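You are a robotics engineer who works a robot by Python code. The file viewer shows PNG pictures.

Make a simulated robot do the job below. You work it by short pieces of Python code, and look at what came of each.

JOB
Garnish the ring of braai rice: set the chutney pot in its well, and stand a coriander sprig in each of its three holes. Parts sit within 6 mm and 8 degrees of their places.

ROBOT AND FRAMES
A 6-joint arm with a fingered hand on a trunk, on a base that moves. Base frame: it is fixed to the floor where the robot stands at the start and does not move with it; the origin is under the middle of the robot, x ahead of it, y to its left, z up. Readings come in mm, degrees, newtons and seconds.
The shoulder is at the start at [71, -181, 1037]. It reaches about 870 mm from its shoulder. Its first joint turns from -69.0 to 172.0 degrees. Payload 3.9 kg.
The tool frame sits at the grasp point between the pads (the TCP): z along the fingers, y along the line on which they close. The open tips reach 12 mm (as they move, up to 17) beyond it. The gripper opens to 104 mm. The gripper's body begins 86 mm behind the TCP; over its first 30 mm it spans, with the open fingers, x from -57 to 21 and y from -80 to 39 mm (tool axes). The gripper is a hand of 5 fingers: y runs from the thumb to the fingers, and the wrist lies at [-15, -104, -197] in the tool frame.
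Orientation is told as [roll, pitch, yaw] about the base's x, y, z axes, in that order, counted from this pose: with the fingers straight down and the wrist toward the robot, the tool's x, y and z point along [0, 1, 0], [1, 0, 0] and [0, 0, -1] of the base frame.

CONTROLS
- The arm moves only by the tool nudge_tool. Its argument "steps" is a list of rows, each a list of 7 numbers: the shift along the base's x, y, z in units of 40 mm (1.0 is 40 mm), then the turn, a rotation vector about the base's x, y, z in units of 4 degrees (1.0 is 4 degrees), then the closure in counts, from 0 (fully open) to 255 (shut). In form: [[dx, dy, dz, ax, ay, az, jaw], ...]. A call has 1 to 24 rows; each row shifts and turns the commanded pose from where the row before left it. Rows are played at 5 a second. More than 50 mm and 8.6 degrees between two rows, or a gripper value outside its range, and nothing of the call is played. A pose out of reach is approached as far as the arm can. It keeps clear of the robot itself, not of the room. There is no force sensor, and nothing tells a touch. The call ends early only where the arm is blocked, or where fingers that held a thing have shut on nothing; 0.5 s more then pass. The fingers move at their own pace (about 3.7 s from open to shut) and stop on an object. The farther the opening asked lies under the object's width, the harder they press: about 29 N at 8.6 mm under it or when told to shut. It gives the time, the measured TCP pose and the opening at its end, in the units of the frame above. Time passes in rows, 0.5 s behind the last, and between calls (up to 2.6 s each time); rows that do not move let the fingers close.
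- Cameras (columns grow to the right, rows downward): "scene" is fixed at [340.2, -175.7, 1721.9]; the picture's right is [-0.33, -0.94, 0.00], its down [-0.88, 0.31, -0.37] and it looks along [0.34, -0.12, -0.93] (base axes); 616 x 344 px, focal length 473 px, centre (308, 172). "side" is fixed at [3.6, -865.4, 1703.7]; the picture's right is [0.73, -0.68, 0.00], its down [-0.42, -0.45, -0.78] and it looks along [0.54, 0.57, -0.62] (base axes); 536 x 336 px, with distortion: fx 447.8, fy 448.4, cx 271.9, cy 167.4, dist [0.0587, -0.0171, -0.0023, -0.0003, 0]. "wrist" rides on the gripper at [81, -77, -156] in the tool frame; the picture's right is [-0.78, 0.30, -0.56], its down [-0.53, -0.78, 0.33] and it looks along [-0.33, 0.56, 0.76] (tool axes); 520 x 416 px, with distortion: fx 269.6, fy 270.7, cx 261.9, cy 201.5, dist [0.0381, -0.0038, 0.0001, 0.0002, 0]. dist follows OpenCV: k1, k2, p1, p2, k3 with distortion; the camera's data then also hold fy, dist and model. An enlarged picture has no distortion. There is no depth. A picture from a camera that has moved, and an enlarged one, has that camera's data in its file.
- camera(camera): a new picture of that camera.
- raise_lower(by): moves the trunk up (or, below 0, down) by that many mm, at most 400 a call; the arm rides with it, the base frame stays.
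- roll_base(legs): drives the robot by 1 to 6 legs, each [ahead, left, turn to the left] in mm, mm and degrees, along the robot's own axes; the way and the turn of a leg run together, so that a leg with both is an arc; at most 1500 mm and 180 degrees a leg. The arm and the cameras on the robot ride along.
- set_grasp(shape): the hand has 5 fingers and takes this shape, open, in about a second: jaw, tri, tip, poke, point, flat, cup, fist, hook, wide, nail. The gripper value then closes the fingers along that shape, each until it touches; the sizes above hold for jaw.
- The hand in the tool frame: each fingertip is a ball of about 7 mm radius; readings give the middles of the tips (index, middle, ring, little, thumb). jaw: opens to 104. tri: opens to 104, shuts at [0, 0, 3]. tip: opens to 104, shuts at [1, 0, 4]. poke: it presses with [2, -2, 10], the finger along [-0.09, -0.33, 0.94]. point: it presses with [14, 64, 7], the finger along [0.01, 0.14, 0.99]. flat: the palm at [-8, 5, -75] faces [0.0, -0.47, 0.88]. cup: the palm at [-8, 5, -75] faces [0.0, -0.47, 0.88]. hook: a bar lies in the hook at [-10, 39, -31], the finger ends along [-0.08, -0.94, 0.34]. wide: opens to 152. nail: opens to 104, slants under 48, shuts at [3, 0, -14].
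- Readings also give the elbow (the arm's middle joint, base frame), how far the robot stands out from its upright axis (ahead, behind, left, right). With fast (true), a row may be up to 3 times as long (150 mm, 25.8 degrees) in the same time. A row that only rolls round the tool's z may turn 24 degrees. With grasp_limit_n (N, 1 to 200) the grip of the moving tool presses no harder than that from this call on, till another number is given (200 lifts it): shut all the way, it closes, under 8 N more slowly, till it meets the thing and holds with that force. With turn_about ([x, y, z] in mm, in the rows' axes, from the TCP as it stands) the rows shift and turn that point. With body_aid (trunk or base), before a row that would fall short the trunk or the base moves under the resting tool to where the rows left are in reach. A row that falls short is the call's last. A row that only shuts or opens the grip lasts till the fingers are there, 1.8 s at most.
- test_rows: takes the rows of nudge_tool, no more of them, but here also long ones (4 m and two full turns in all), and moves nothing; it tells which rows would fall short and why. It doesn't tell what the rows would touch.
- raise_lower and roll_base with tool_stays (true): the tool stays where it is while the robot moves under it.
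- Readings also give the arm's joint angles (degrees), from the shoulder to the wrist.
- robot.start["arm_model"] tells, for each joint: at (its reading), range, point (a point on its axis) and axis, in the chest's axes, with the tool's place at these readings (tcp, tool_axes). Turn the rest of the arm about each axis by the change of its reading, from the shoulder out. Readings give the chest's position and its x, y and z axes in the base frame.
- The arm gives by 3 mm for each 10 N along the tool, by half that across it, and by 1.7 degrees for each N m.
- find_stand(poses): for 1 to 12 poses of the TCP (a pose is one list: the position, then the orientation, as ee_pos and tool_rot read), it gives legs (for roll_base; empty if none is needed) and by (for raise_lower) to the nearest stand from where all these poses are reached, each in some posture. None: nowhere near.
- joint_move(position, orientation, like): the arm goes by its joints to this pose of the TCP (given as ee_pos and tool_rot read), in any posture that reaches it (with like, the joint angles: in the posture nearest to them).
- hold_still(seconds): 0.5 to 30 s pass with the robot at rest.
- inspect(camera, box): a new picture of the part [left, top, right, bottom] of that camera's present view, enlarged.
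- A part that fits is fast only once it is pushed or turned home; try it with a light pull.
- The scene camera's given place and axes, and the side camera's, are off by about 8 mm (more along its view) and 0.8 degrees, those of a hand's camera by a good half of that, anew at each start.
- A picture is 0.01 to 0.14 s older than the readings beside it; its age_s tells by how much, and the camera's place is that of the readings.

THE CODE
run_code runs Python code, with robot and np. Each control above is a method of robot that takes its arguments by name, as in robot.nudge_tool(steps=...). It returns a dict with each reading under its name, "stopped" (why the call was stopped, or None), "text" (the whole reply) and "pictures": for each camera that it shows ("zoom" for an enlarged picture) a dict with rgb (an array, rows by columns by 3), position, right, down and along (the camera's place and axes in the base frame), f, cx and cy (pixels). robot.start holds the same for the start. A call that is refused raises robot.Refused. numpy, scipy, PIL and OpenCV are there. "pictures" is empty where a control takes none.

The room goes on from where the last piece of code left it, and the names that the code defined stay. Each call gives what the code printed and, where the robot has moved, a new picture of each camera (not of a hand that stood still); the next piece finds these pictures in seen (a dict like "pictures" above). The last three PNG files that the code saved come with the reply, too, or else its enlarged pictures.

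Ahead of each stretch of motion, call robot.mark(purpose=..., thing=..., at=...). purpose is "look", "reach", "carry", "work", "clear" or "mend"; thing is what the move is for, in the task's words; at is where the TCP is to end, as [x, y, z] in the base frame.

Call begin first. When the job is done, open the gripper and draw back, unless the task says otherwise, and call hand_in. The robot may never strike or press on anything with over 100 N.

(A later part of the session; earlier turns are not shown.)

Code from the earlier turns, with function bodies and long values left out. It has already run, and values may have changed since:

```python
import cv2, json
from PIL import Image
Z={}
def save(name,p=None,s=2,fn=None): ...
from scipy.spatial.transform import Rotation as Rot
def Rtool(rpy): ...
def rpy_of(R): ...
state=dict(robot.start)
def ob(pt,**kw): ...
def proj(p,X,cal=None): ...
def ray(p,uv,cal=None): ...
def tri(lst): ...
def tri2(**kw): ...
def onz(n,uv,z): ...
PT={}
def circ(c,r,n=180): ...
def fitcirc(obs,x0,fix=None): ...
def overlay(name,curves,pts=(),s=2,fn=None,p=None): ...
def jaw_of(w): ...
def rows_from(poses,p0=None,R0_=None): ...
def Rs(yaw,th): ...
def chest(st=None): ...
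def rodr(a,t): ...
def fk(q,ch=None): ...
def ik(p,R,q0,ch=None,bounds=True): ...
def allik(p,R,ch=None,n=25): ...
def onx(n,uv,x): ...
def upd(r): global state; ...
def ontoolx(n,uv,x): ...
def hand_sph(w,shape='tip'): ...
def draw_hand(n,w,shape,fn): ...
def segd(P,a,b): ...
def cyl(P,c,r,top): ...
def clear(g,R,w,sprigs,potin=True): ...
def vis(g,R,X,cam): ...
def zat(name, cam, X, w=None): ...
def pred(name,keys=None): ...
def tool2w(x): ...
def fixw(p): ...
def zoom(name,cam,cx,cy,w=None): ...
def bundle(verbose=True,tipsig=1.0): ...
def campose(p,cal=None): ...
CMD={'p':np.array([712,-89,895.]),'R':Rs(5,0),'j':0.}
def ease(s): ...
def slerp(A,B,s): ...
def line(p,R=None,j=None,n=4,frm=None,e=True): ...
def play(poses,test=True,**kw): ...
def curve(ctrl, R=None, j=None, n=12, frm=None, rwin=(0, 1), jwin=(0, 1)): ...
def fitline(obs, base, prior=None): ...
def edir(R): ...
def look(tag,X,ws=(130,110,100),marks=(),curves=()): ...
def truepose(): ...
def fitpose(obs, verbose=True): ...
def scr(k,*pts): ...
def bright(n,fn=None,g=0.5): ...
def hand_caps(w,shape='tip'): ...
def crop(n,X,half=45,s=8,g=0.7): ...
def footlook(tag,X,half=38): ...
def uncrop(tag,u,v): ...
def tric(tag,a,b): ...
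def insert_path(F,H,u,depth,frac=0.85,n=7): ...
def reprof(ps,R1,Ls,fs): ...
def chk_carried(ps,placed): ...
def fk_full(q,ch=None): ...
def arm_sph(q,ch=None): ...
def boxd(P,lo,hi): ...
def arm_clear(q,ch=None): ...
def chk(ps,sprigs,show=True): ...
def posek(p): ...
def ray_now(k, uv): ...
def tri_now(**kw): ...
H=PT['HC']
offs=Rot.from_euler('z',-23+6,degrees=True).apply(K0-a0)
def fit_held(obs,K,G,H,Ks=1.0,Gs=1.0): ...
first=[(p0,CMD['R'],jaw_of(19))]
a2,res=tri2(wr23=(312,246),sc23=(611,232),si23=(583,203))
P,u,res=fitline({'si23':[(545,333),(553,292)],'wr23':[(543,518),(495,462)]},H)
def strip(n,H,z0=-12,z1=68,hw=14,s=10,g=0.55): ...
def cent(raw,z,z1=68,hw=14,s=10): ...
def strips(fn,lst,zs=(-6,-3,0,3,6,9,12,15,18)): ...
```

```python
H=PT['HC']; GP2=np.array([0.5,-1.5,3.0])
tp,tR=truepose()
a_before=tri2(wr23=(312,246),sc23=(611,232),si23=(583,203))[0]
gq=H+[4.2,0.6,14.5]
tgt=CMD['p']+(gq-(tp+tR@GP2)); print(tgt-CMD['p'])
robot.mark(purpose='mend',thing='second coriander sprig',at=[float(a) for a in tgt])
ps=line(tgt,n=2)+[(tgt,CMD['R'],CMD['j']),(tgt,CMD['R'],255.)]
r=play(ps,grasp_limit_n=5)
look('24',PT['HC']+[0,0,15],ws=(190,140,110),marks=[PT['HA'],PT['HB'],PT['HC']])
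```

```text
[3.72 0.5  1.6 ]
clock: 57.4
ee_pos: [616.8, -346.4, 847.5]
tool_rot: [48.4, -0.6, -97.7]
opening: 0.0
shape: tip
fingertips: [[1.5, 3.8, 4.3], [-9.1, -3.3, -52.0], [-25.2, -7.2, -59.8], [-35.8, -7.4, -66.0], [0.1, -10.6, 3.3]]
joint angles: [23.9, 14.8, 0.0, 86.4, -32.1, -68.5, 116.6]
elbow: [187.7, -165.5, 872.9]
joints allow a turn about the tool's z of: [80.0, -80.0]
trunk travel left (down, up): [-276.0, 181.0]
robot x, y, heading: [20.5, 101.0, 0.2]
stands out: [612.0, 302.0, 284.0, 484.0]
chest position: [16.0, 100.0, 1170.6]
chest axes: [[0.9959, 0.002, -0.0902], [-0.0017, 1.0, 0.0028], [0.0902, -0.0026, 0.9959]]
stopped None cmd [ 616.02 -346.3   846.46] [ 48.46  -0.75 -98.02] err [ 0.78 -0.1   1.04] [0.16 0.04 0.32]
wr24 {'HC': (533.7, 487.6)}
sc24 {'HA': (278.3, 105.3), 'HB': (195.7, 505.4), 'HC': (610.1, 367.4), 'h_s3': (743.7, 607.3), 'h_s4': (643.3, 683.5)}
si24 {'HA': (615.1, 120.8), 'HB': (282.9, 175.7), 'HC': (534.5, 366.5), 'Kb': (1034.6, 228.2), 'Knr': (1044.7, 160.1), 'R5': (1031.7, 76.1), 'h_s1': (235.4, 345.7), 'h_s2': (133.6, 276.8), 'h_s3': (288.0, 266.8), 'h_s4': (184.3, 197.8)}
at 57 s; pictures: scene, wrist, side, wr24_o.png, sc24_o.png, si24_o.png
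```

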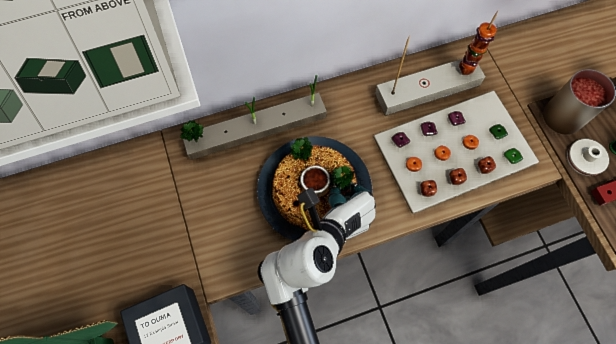

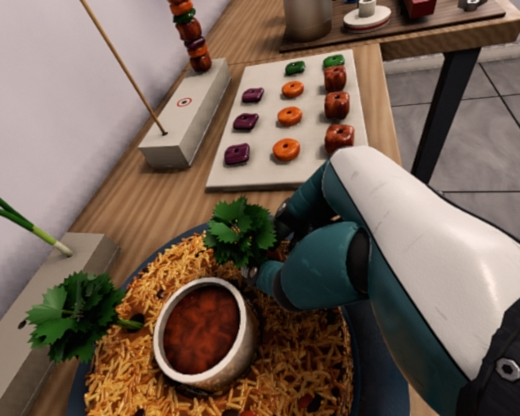

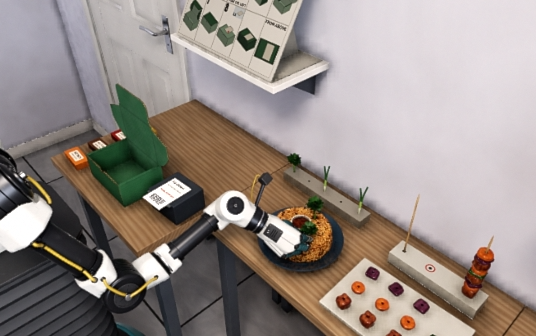

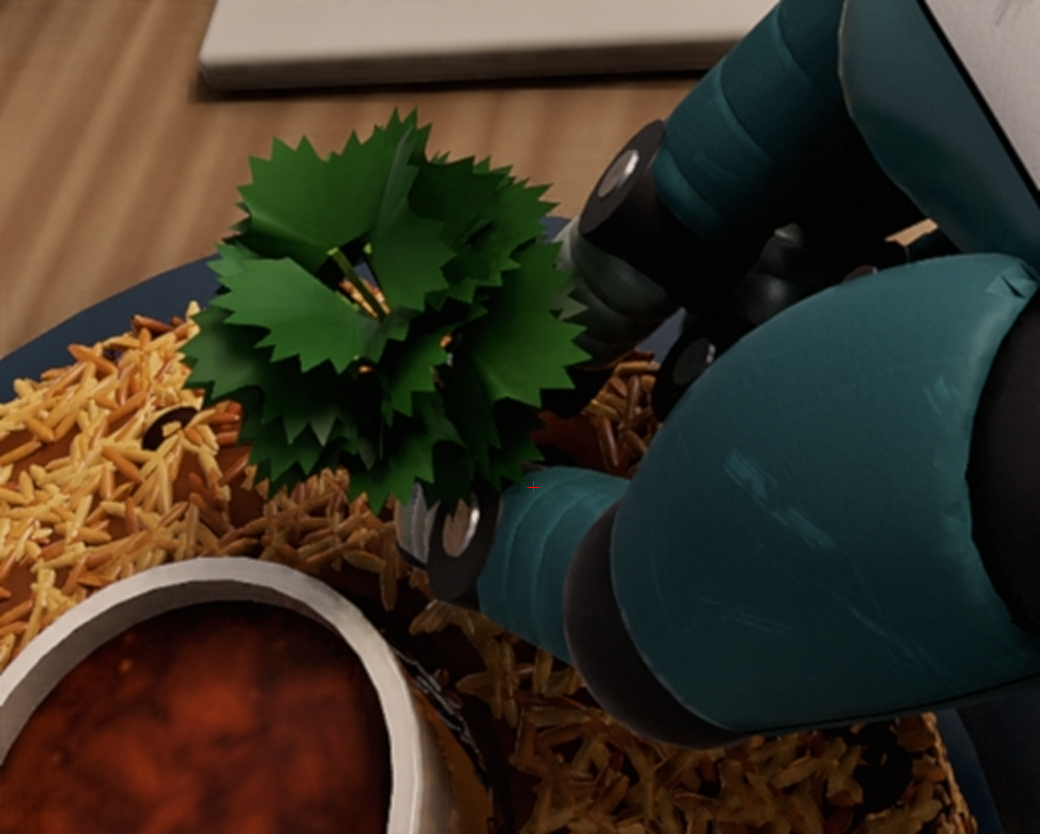

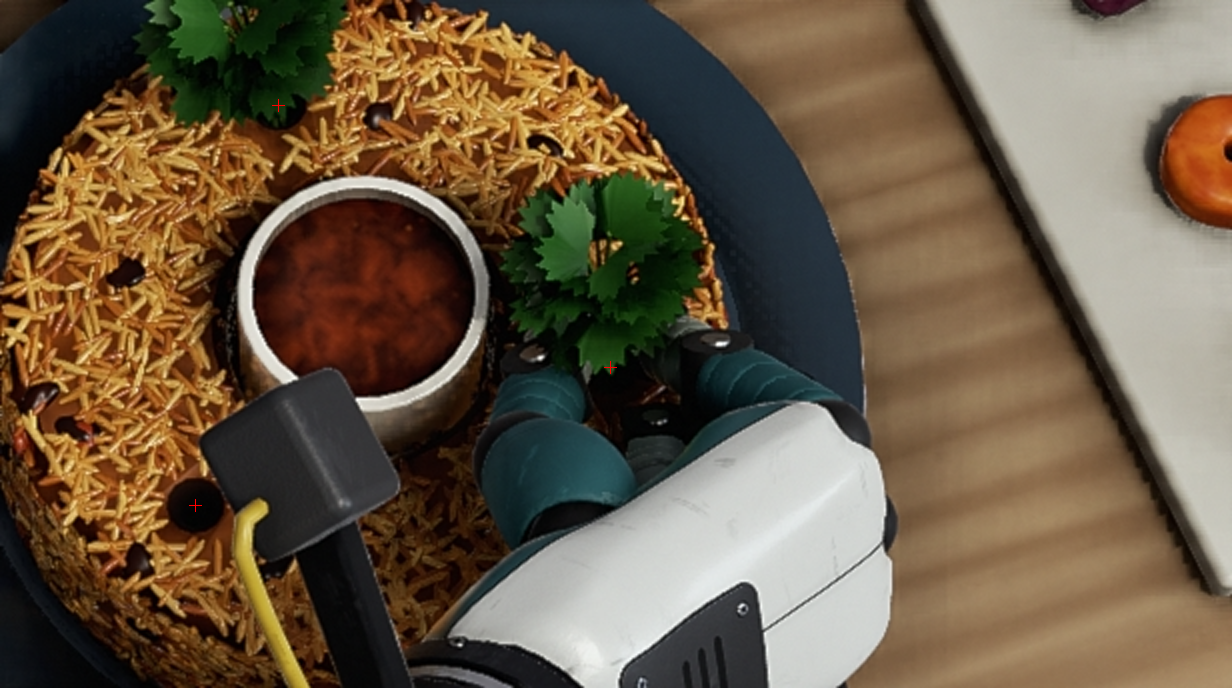

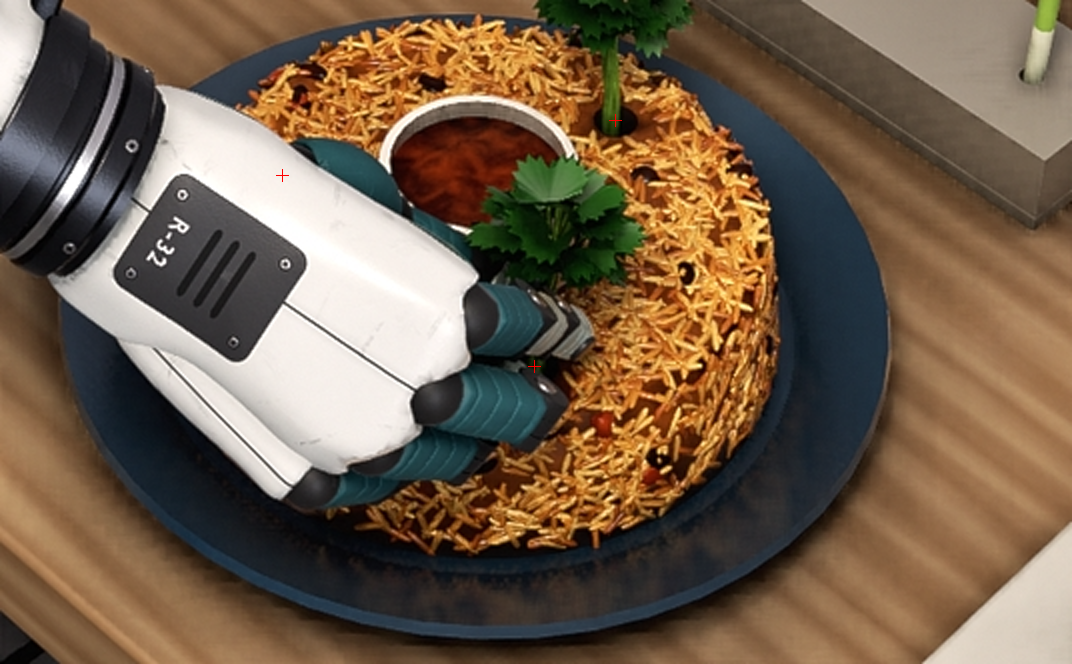

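```python
tp,tR=fitpose(scr('sc24',None,None,(742,608))+scr('si24',(233.5,342.5),(131,273.5),(285.5,264),(182.5,194.5)))
def greenimg(p):
    r=p['rgb'].astype(np.float32); return cv2.GaussianBlur(np.clip(r[...,1]-r[...,0],0,60)+20*((r[...,1]>r[...,0]+3)).astype(np.float32),(0,0),1.0)
def track(n0,n1,X,rad=26):
    p0,p1=Z[n0],Z[n1]; uv=proj(p0,X)-0.5; uv1=proj(p1,X)-0.5; r=rad*p0['f']/np.linalg.norm(X-p0['position'])
    a=greenimg(p0); b=greenimg(p1); l,t=int(uv[0]-r),int(uv[1]-r); T=a[t:t+int(2*r),l:l+int(2*r)].copy()
    m=cv2.matchTemplate(b,T,cv2.TM_CCOEFF_NORMED); yy,xx=np.mgrid[:m.shape[0],:m.shape[1]]; m[np.hypot(xx-(l+uv1[0]-uv[0]),yy-(t+uv1[1]-uv[1]))>r*0.7]=-1
    y,x=np.unravel_index(m.argmax(),m.shape); W=np.array([[1,0,x],[0,1,y]],np.float32)
    cc,W=cv2.findTransformECC(T,b,W,cv2.MOTION_EUCLIDEAN,(3,100,1e-5),None,1)
    return 2*(W@np.r_[uv-[l,t],1]+0.5),cc,np.degrees(np.arctan2(W[1,0],W[0,0]))
def shift3(t0,t1,X):
    kw={}
    for c in ('sc','si'):
        uv,cc,ang=track(c+t0,c+t1,X); kw[c+t1]=uv; print(c,round(cc,3),round(float(ang),1))
    Y,res=tri2(**kw); print('shift',Y-X,res); return Y
X23=H+[2.14+0.14*42,0.38+0.015*42,42]
X24=shift3('23','24',X23); X22=shift3('23','22',X23)
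print(X22-H,X23-H,X24-H)
G=tp+tR@((np.array(state['fingertips'][0])+state['fingertips'][4])/2-[0,-0.3,0.7]); print('G',G-H)
zat('sc24c','scene',H+[0,0,10],103); zat('si24c','side',H+[0,0,10],89)
strips('stC2',[('si24c','HC'),('sc24c','HC'),('sc23c','HC')])
```

```text
d [-0.23  0.54  0.77  0.    0.02 -0.02] maxres 0.10920265705335465 true [ 616.57 -345.86  848.27] true-cmd [0.55 0.44 1.81] [0.16 0.05 0.3 ]
sc 0.92 5.0
si 0.834 1.5
shift [-1.37  1.01  0.31] [0.05 0.05]
sc 0.859 2.5
si 0.837 -3.6
shift [-7.49 -2.09  1.14] [0.31 0.31]
[ 0.53 -1.08 43.14] [ 8.02  1.01 42.  ] [ 6.65  2.02 42.31]
G [ 5.27  1.78 13.97]
si24c HC t [ 0.65 -0.76] [(-6,), (-3,), (0, 0.35, 4.7), (3, 0.0, 4.0), (6,), (9,), (12,), (15,), (18,)]
sc24c HC t [-0.53 -0.85] [(-6, -10.75, 5.7), (-3, -10.4, 5.8), (0, -1.65, 5.9), (3, -2.1, 10.8), (6, -2.15, 11.3), (9, -2.65, 11.7), (12, -5.45, 16.3), (15, 0.5, 18.0), (18, 3.1, 20.8)]
sc23c HC t [-0.53 -0.85] [(-6, -0.6, 3.4), (-3, -0.6, 3.8), (0, -8.95, 5.5), (3, -8.1, 7.6), (6, -1.3, 8.4), (9, -1.5, 9.0), (12, -0.6, 11.4), (15, -2.15, 14.3), (18, -1.45, 11.3)]
at 57 s; pictures: stC2.png
```

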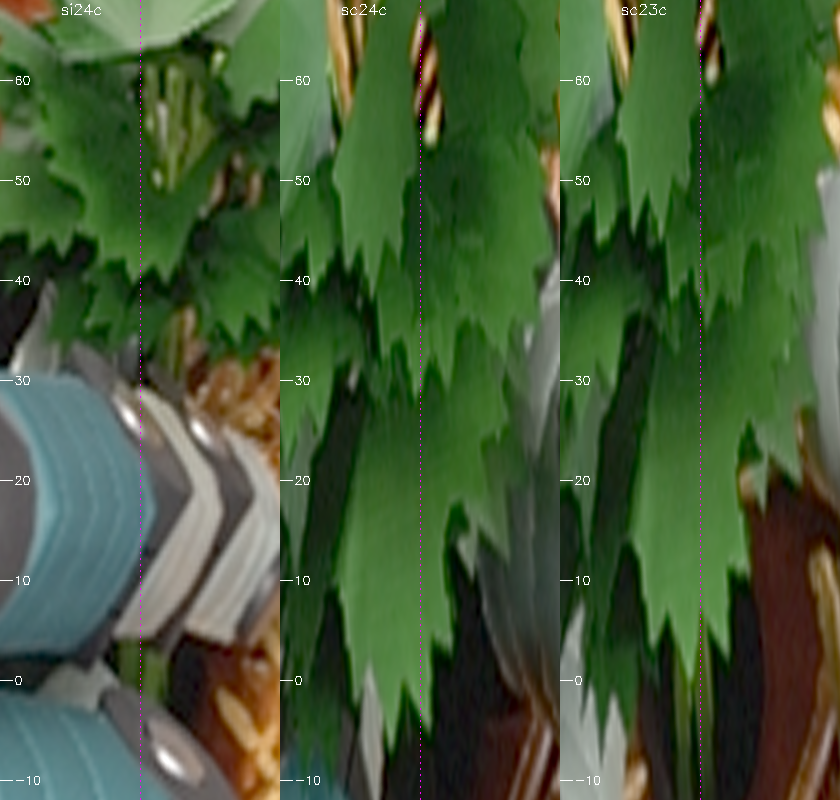

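```python
def restand(foot0,u0,foot1,u1,n=4,lift=1.0):
    u0=np.array(u0,float)/np.linalg.norm(u0); u1=np.array(u1,float)/np.linalg.norm(u1)
    R0_=CMD['R']; R1=Rot.from_rotvec(np.cross(u0,u1)).as_matrix()@R0_; ft=(foot0-CMD['p'])@R0_; out=[]
    for i in range(1,n+1):
        s=ease(min(1,i/(n-1))); R=slerp(R0_,R1,s); f=foot0+(foot1-foot0)*s
        f[2]=foot0[2]+lift if i<n else foot1[2]
        out.append((f-R@ft,R,CMD['j']))
    return out
d=np.array([np.cos(np.radians(-30)),np.sin(np.radians(-30)),0])
ps=restand(H+[-2,0,-28.7],[0.121,0.028,1],H+0.3*d+[0,0,-29.8],np.tan(np.radians(2.2))*d+[0,0,1])
chk(ps,['HA'])
robot.mark(purpose='mend',thing='second coriander sprig',at=[float(a) for a in ps[-1][0]])
r=play(ps,grasp_limit_n=3)
look('25',PT['HC']+[0,0,15],ws=(190,140,110),marks=[PT['HA'],PT['HB'],PT['HC']])
X25=shift3('24','25',X24); print(X25-H)
```

```text
[ 616. -347.  848.] 0 [263, 193, 67, 174, 3, 13, 118, 97, 121] [ 23.  15.  86. -32. -67. 119.] 0.0
[ 615. -348.  848.] 0 [263, 193, 68, 174, 3, 14, 123, 94, 125] [ 22.  16.  87. -31. -66. 121.] 0.0
[ 615. -348.  847.] 0 [264, 193, 69, 175, 3, 15, 126, 93, 128] [ 22.  16.  87. -30. -65. 123.] 0.0
[ 615. -348.  845.] 0 [264, 193, 69, 174, 1, 15, 126, 91, 128] [ 21.  16.  87. -30. -65. 123.] 0.0
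min {'wall': 263, 'onion': 193, 'sprig': 67, 'rack': 174, 'ring': 1, 'pot': 13, 'Ltable': 118, 'table': 91, 'disp': 121}
clock: 58.7
ee_pos: [615.2, -348.7, 848.4]
tool_rot: [52.9, 2.5, -98.1]
opening: 0.0
shape: tip
fingertips: [[2.8, 5.4, 4.6], [-9.1, -4.1, -53.7], [-24.8, -6.1, -62.4], [-37.2, -7.1, -66.8], [0.1, -10.6, 3.3]]
joint angles: [21.7, 16.0, 0.0, 87.7, -30.5, -65.5, 122.1]
elbow: [171.1, -170.7, 871.2]
joints allow a turn about the tool's z of: [70.0, -70.0]
trunk travel left (down, up): [-276.0, 181.0]
robot x, y, heading: [20.5, 101.0, 0.2]
stands out: [612.0, 302.0, 284.0, 487.0]
chest position: [15.9, 100.0, 1170.6]
chest axes: [[0.9959, 0.002, -0.09], [-0.0018, 1.0, 0.0028], [0.09, -0.0026, 0.9959]]
stopped None cmd [ 614.58 -348.44  845.39] [ 53.02   2.6  -98.13] err [ 0.62 -0.26  3.01] [-0.09  0.13  0.04]
wr25 {'HC': (542.3, 480.5)}
sc25 {'HA': (278.3, 105.3), 'HB': (195.7, 505.4), 'HC': (610.1, 367.4), 'h_s3': (776.7, 643.7)}
si25 {'HA': (615.1, 120.8), 'HB': (282.9, 175.7), 'HC': (534.5, 366.5), 'Kb': (1034.6, 228.2), 'Knr': (1044.7, 160.1), 'R5': (1031.7, 76.1), 'h_s1': (227.9, 386.6), 'h_s2': (124.8, 319.5), 'h_s3': (278.5, 309.8), 'h_s4': (173.3, 242.5)}
sc 0.936 2.2
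si 0.892 1.6
shift [-3.09 -4.19 -0.19] [0.16 0.16]
[ 3.56 -2.16 42.12]
at 59 s; pictures: scene, wrist, side, wr25_o.png, sc25_o.png, si25_o.png
```

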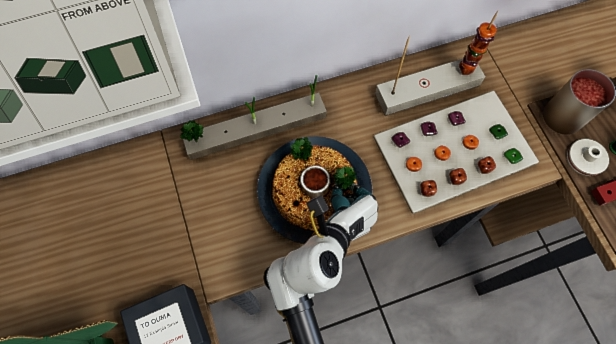

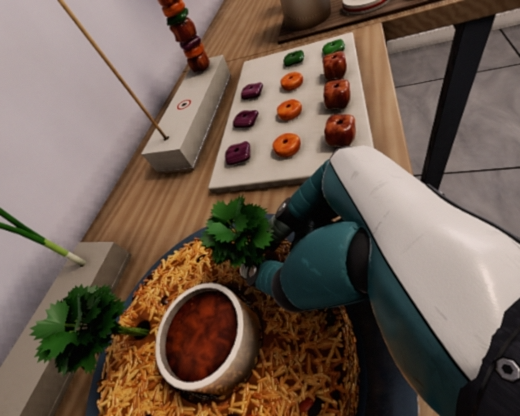

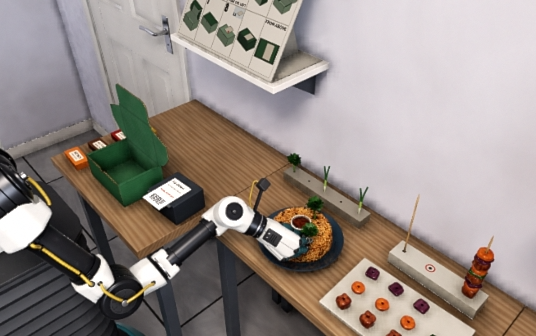

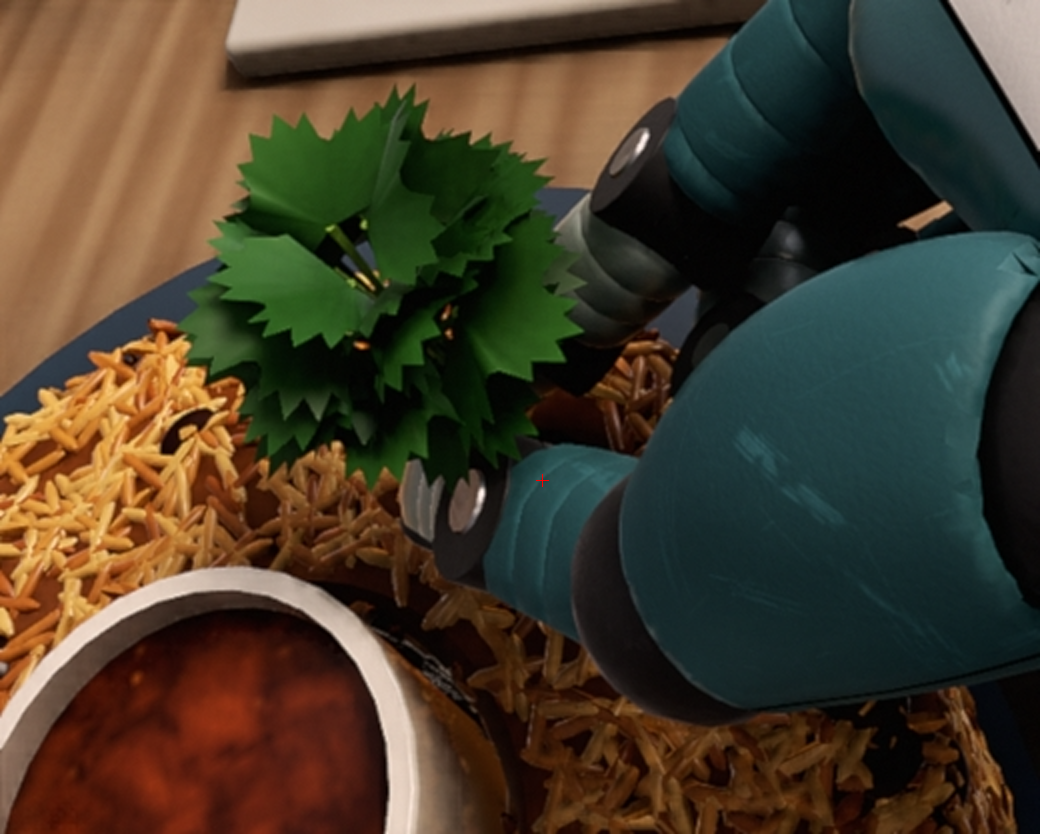

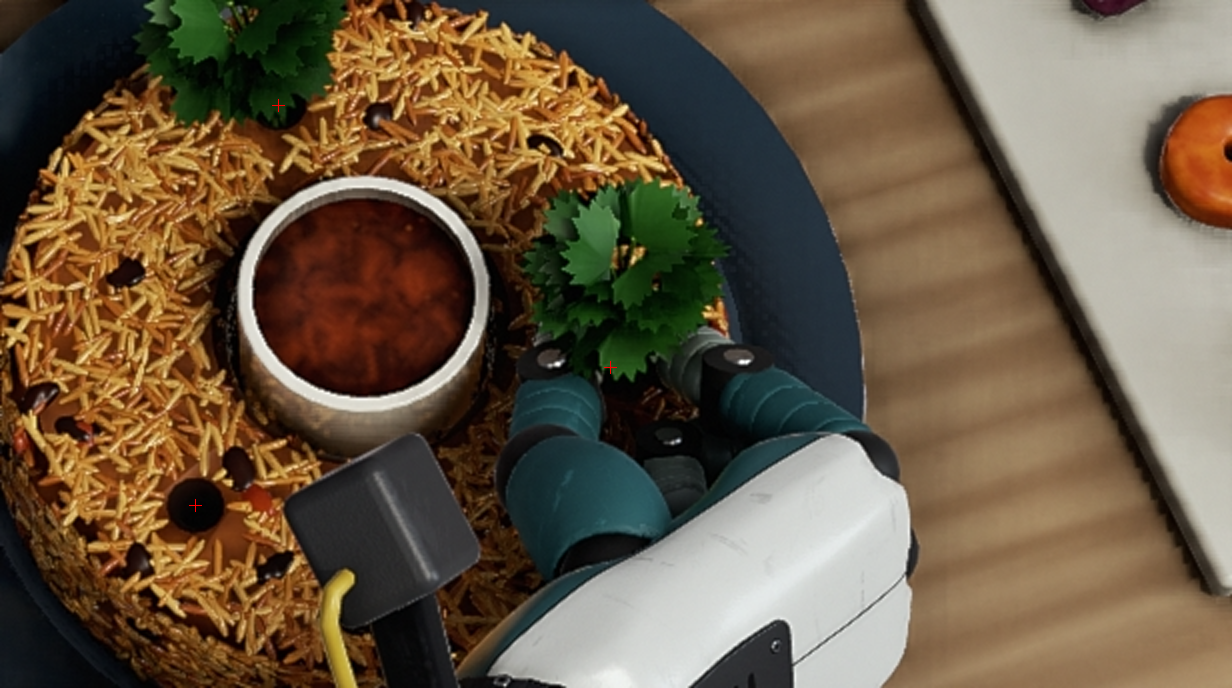

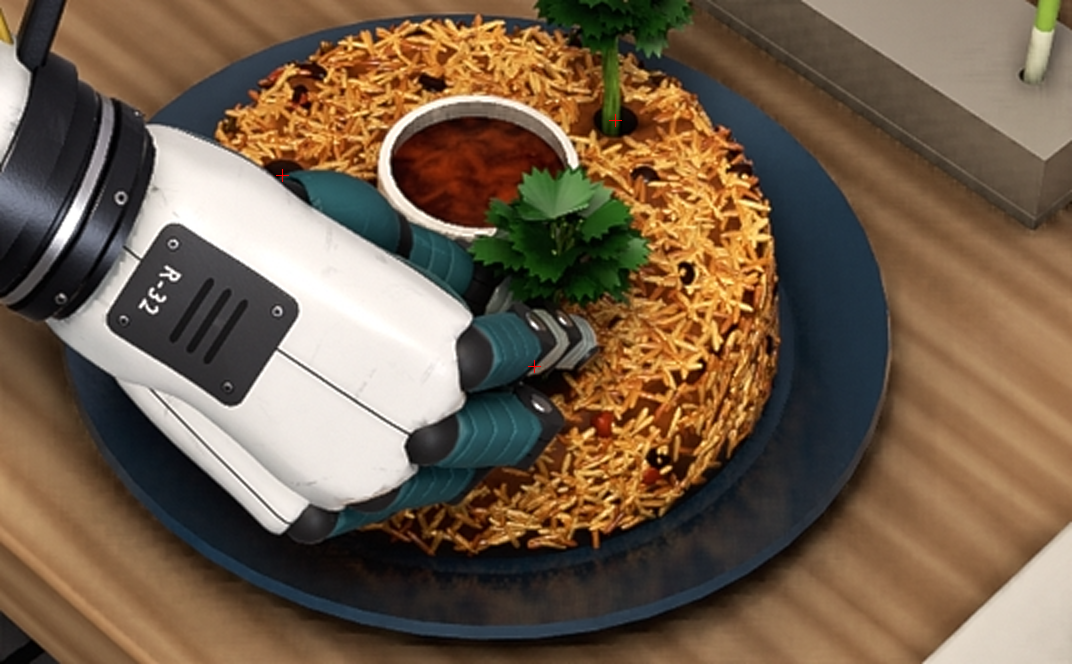

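```python
robot.mark(purpose='clear',thing='second coriander sprig',at=[575,-330,865])
r=play([(CMD['p'],CMD['R'],jaw_of(19))])
look('26',PT['HC']+[0,0,15],ws=(190,140,110),marks=[PT['HA'],PT['HB'],PT['HC']])
X26=shift3('25','26',X25); print(X26-H)
zat('si26c','side',H+[0,0,25],89); zat('wr26c','wrist',H+[0,0,25],95); zat('sc26c','scene',H+[0,0,25],103)
```

```text
clock: 60.0
ee_pos: [615.2, -348.7, 848.2]
tool_rot: [53.0, 2.6, -98.0]
opening: 17.7
shape: tip
fingertips: [[0.1, 16.5, 3.5], [-8.9, -3.8, -47.6], [-24.4, -6.8, -55.2], [-36.3, -7.3, -62.4], [-0.1, -18.1, 2.5]]
joint angles: [21.7, 16.0, 0.0, 87.6, -30.5, -65.5, 122.1]
elbow: [171.1, -170.7, 871.2]
joints allow a turn about the tool's z of: [70.0, -70.0]
trunk travel left (down, up): [-276.0, 181.0]
robot x, y, heading: [20.5, 101.0, 0.2]
stands out: [613.0, 302.0, 284.0, 492.0]
chest position: [15.9, 100.0, 1170.6]
chest axes: [[0.9959, 0.002, -0.09], [-0.0018, 1.0, 0.0028], [0.09, -0.0026, 0.9959]]
stopped None cmd [ 614.58 -348.44  845.39] [ 53.02   2.6  -98.13] err [ 0.62 -0.26  2.81] [-0.    0.02  0.14]
wr26 {'HC': (542.1, 479.7)}
sc26 {'HA': (278.3, 105.3), 'HB': (195.7, 505.4), 'HC': (610.1, 367.4), 'h_s3': (778.0, 644.4)}
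si26 {'HA': (615.1, 120.8), 'HB': (282.9, 175.7), 'HC': (534.5, 366.5), 'Kb': (1034.6, 228.2), 'Knr': (1044.7, 160.1), 'R5': (1031.7, 76.1), 'h_s1': (228.3, 388.4), 'h_s2': (125.1, 321.5), 'h_s3': (278.7, 311.7), 'h_s4': (173.4, 244.6)}
sc 0.854 3.2
si 0.813 4.3
shift [ 4.19  2.36 -0.3 ] [0.07 0.07]
[ 7.74  0.2  41.81]
at 60 s; pictures: scene, wrist, side, wr26_o.png, sc26_o.png, si26_o.png
```

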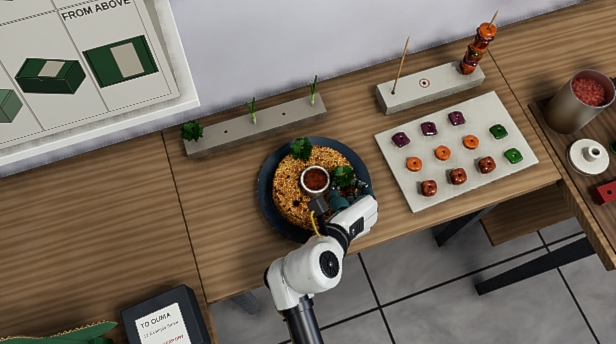

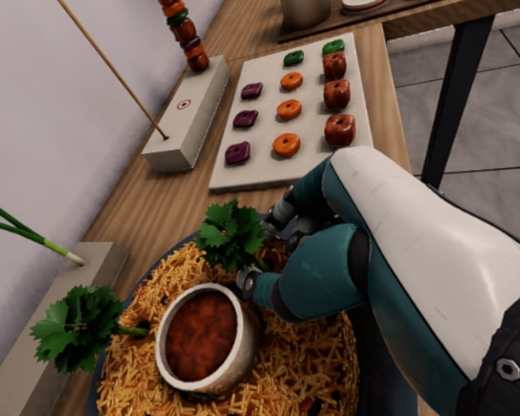

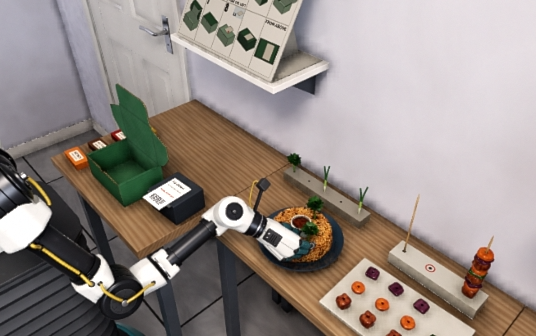

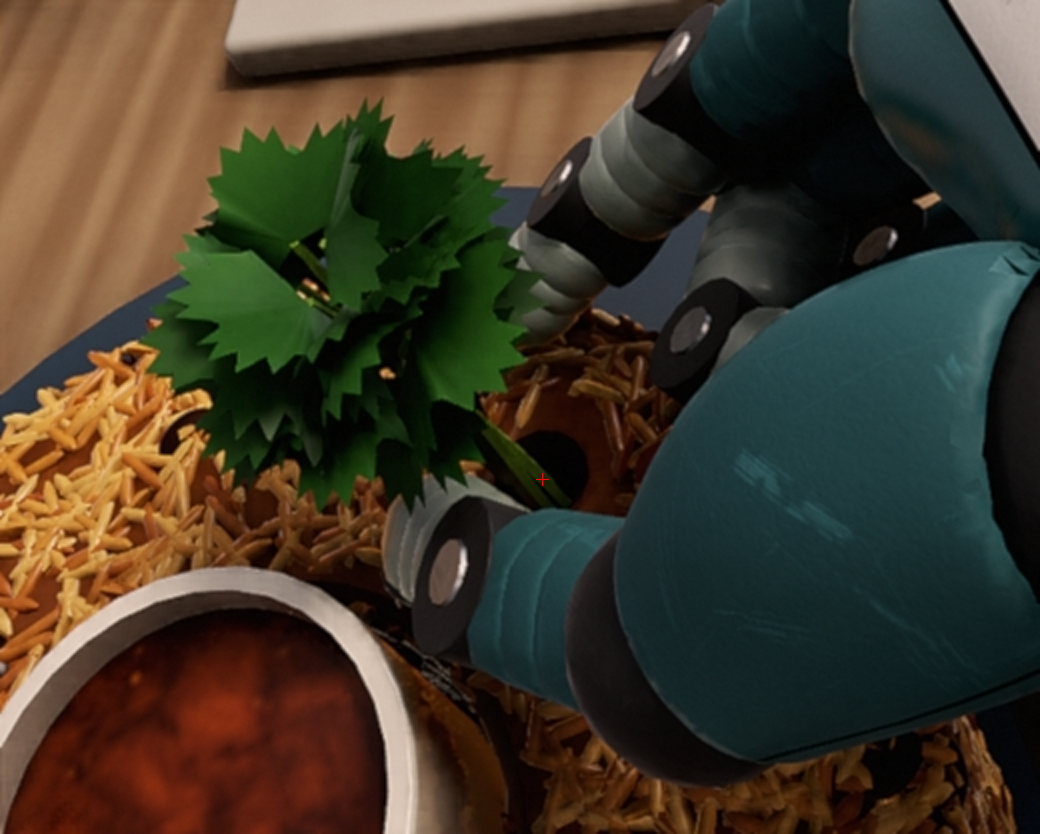

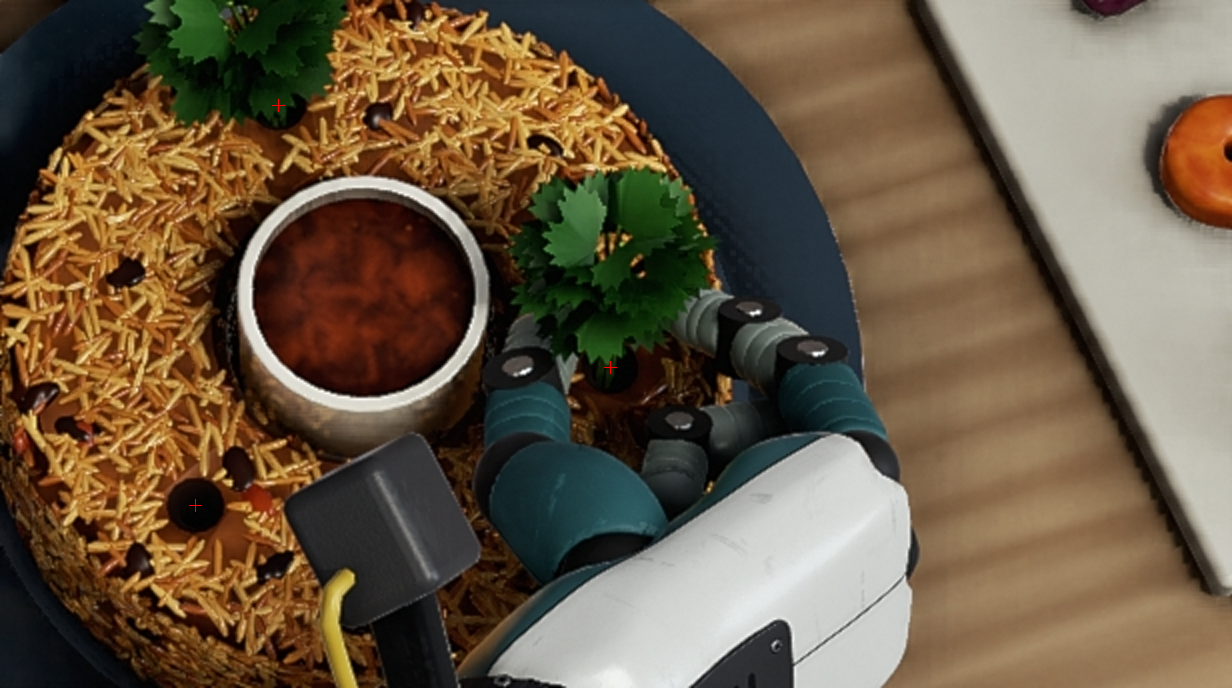

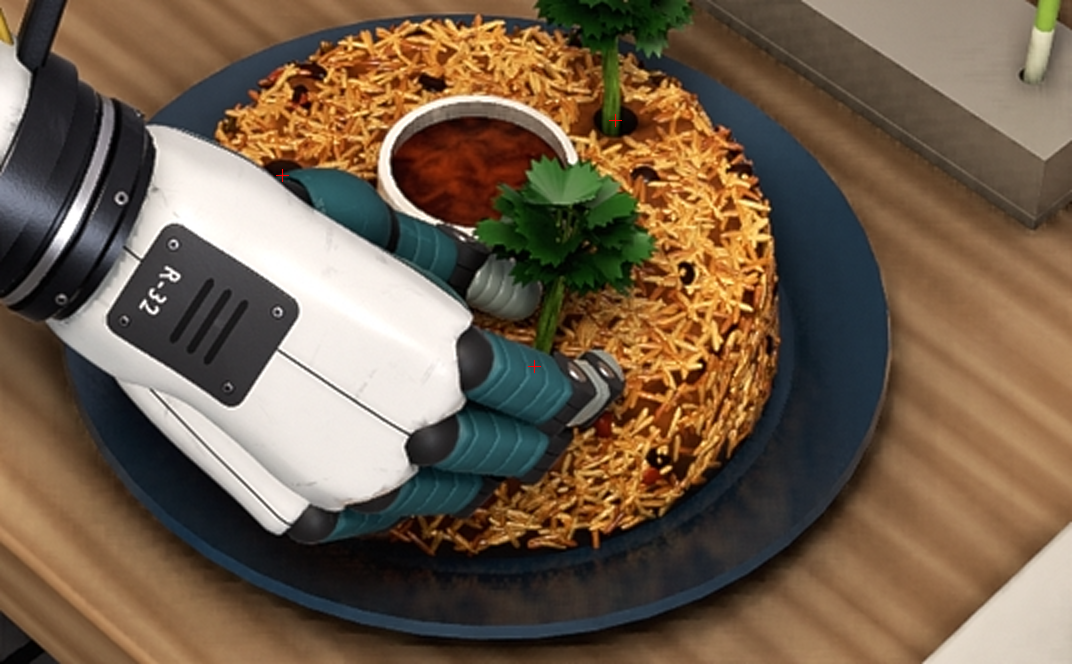

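```python
tp,tR=fitpose(scr('sc26',None,None,(777,646))+scr('si26',(227.5,387),(124,320.5),(277.5,312),(173.5,244.5)))
strips('stC3',[('wr26c','HC'),('si26c','HC'),('sc26c','HC')])
zat('sc26r','scene',PT['R1']+[0,0,25],103); zat('si26r','side',PT['R1']+[0,0,25],89)
strips('stR1',[('si26r','R1'),('wr_pot','R1'),('wr6b','R1'),('sc26r','R1'),('wr3','R1')],zs=(0,3,6,9,12,15,18,21,24))
strips('stR2',[('wr3','R2'),('wr16','R2'),('sc3','R2'),('wr9','R4'),('sc_r','R4')],zs=(0,3,6,9,12,15,18,21,24))
```

```text
d [-0.09  0.22  0.01  0.02  0.01 -0.03] maxres 0.23810149113667126 true [ 615.11 -348.48  848.21] true-cmd [ 0.53 -0.04  2.82] [0.02 0.02 0.11]
wr26c HC t [-0.76 -0.65] [(-6, -0.45, 3.5), (-3, -0.6, 3.4), (0, -0.75, 3.3), (3, -0.9, 3.2), (6, -1.1, 3.0), (9, -1.25, 2.7), (12, -1.65, 2.1), (15, -7.45, 6.3), (18, -7.4, 6.6)]
si26c HC t [ 0.65 -0.76] [(-6,), (-3,), (0,), (3,), (6, 2.75, 2.1), (9, 1.85, 4.5), (12, 2.2, 4.2), (15, 2.55, 4.3), (18, 2.8, 4.4)]
sc26c HC t [-0.53 -0.85] [(-6, -0.85, 3.7), (-3, -0.8, 4.2), (0, -1.8, 6.0), (3, -2.1, 6.6), (6, -3.55, 9.3), (9, -3.0, 10.8), (12, -2.85, 11.5), (15, -3.2, 11.2), (18, -2.6, 22.0)]
si26r R1 t [ 0.69 -0.73] [(0, -0.5, 5.8), (3, -0.35, 4.9), (6, -0.4, 4.8), (9, -0.55, 5.1), (12, -0.7, 5.2), (15, -0.85, 5.1), (18, -1.05, 5.1), (21, -1.25, 4.7), (24, 0.0, 7.4)]
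wr_pot R1 t [ 0.32 -0.95] [(0, 0.45, 5.1), (3, 0.25, 4.7), (6, 0.1, 5.0), (9, -0.05, 5.1), (12, -0.15, 5.1), (15, -0.2, 5.0), (18, -0.15, 5.1), (21, 0.05, 5.1), (24, -0.05, 4.9)]
wr6b R1 t [ 0.44 -0.9 ] [(0, 0.35, 4.9), (3, 0.15, 4.7), (6, 0.05, 4.9), (9, -0.15, 4.9), (12, -0.3, 4.8), (15, -0.3, 4.8), (18, -0.4, 4.8), (21, -0.4, 4.6), (24, -0.2, 4.6)]
sc26r R1 t [ 0.16 -0.99] [(0, 0.6, 5.6), (3, 0.65, 6.1), (6, 2.35, 9.3), (9, 3.35, 11.7), (12, 5.55, 15.9), (15, 5.6, 15.8), (18, -0.05, 27.1), (21, 0.3, 26.4), (24, -6.85, 13.5)]
wr3 R1 t [-0.38 -0.93] [(0, 0.8, 5.0), (3, 0.7, 4.8), (6, 0.95, 4.5), (9, 1.15, 4.5), (12,), (15,), (18,), (21,), (24,)]
wr3 R2 t [-0.6 -0.8] [(0, 1.1, 4.6), (3, 1.15, 4.7), (6, 1.2, 4.6), (9, 1.2, 4.6), (12, 1.1, 4.6), (15, 1.1, 4.4), (18, 1.25, 4.7), (21, 1.5, 4.8), (24, 1.6, 4.8)]
wr16 R2 t [-0.45 -0.89] [(0, 1.15, 4.9), (3, 1.15, 4.9), (6, 1.25, 4.5), (9, 1.35, 4.5), (12, 3.75, 11.9), (15, 2.6, 14.2), (18, 0.3, 13.2), (21, -0.2, 15.0), (24, -6.15, 9.5)]
sc3 R2 t [ 0.03 -1.  ] [(0, 0.9, 5.0), (3, 1.1, 5.0), (6, 1.8, 7.4), (9, -0.85, 13.7), (12, 3.1, 10.6), (15, 5.6, 15.8), (18, 5.15, 16.7), (21, 5.7, 15.6), (24, 6.35, 14.3)]
wr9 R4 t [-0.3  -0.95] [(0, 0.0, 6.8), (3, -0.1, 5.6), (6, 0.0, 4.8), (9, 0.1, 4.8), (12, 0.2, 4.8), (15, 0.3, 4.6), (18, 0.4, 4.4), (21, -2.9, 11.0), (24, -4.1, 13.0)]
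sc_r R4 t [-0.23 -0.97] [(0, -0.05, 6.5), (3, -0.05, 5.9), (6, 0.0, 5.0), (9, 0.1, 5.0), (12, 0.3, 5.0), (15, 0.45, 4.9), (18, -2.85, 11.3), (21, -2.9, 11.4), (24, -3.5, 13.4)]
at 60 s; pictures: stC3.png, stR1.png, stR2.png
```

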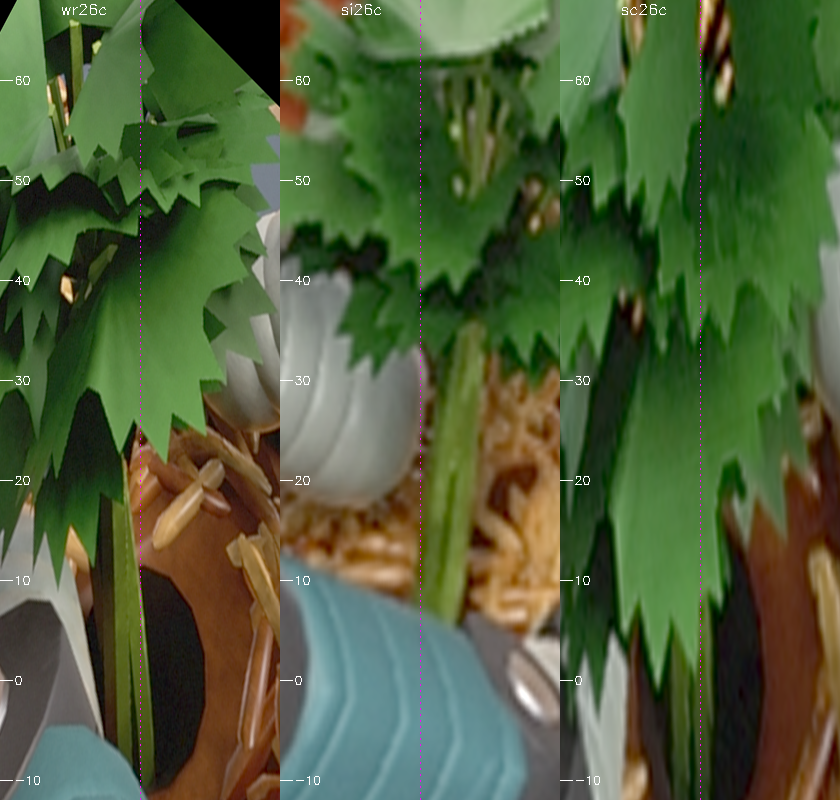

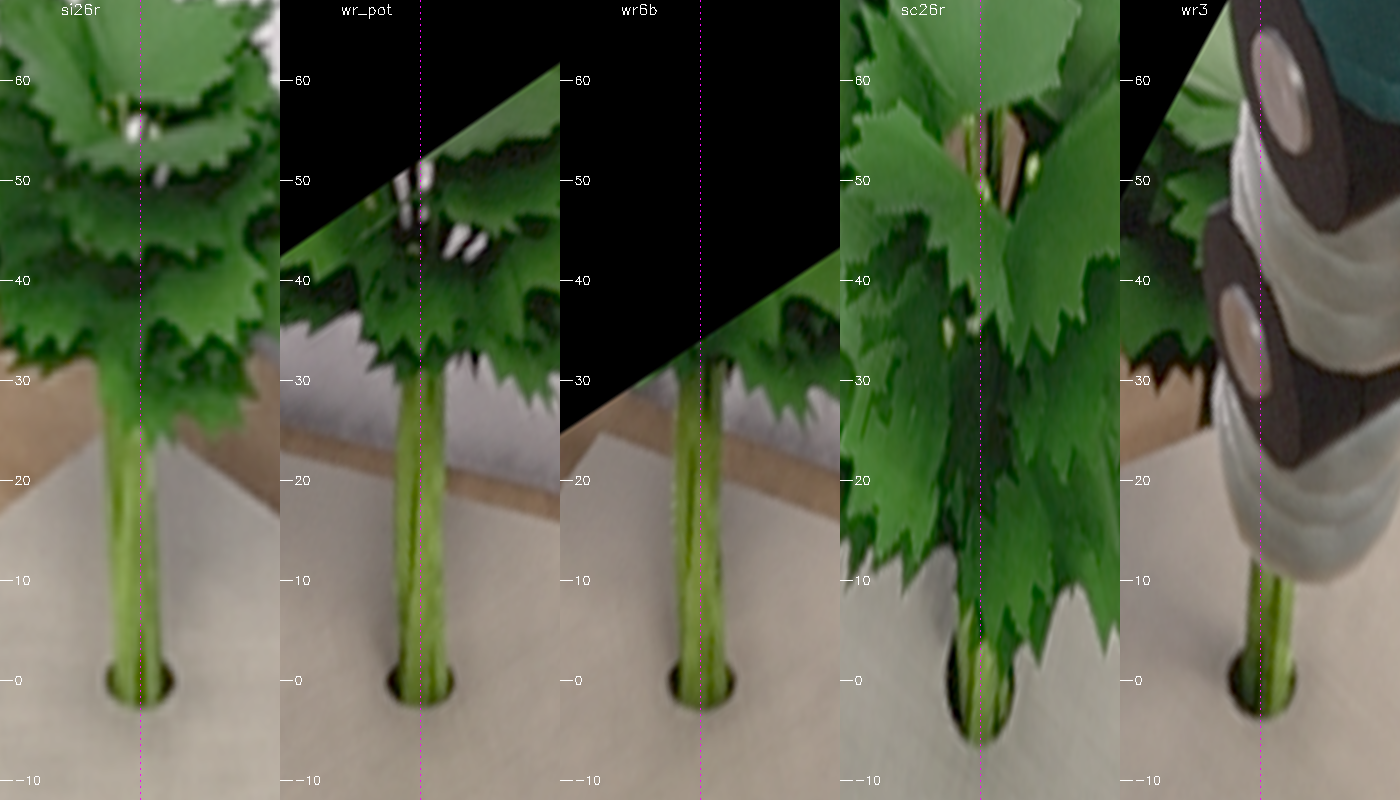

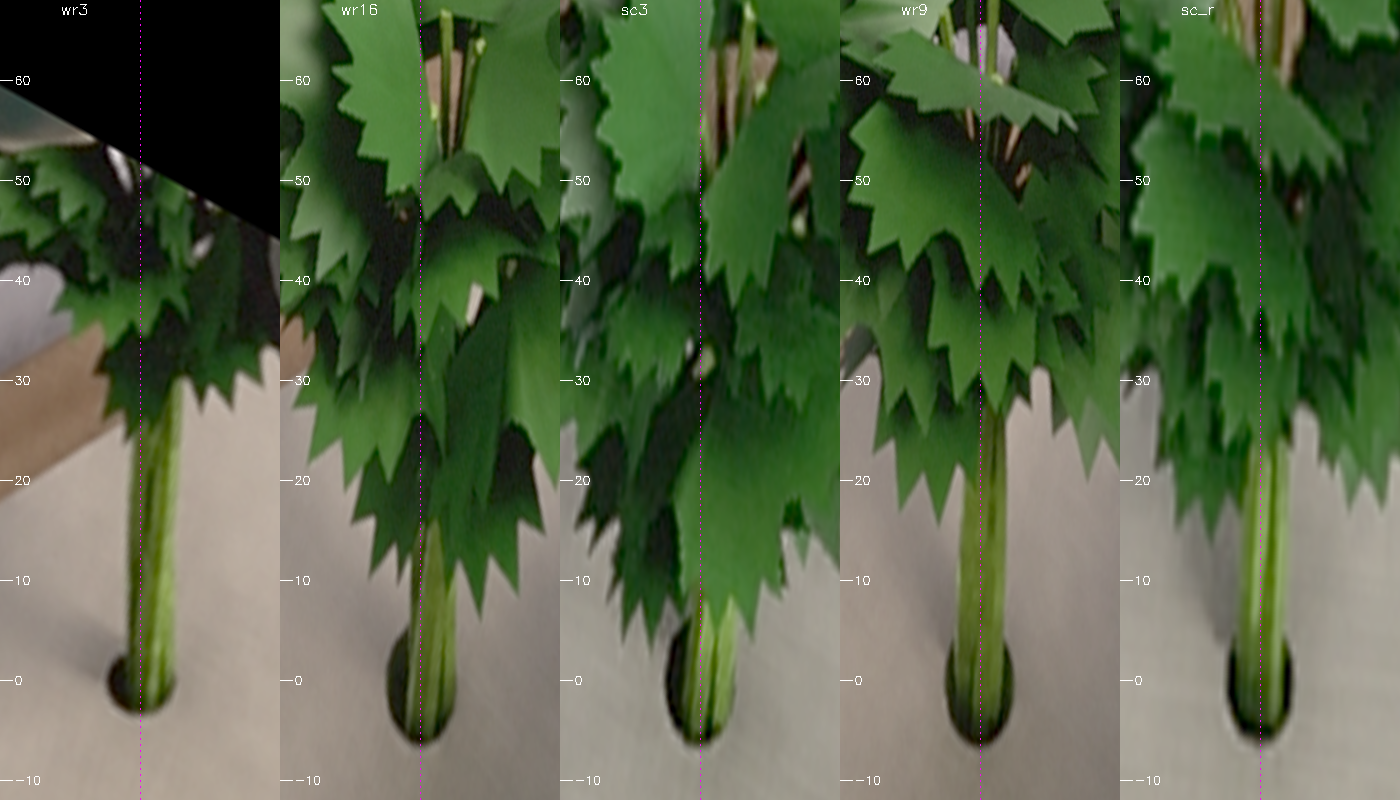

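```python
def topview(n,H,dz=0,hw=8,s=24,g=0.4):
    p=Z[n]; a=np.arange(-hw,hw,1/s); yy,xx=np.meshgrid(-a,-a)   # up = +x, left = +y
    X=H+np.stack([xx,yy,0*xx+dz],-1); uv=(proj(p,X)-0.5).astype(np.float32)
    im=cv2.remap((255*np.clip(p['rgb']/120.,0,1)**0.6).astype(np.uint8),uv[...,0],uv[...,1],cv2.INTER_CUBIC)
    for r,c in ((4.0,(0,255,255)),):
        for t in np.linspace(0,2*np.pi,48): cv2.circle(im,(int(round(hw*s+r*s*np.cos(t))),int(round(hw*s+r*s*np.sin(t)))),0,c,2)
    cv2.putText(im,'%s %g'%(n,dz),(5,16),0,0.5,(255,255,255),1); return im
zat('sc26b','scene',PT['HB'],103); zat('wr26b','wrist',PT['HB'],90)
rows=[np.hstack([topview(n,PT[h],dz) for n,h in (('wr9d','HA'),('wr6','HB'),('sc26b','HB'))]) for dz in (-3,-4.5,-6)]
Image.fromarray(np.vstack(rows)).save('holes.png')
```

```text
at 60 s; pictures: holes.png
```

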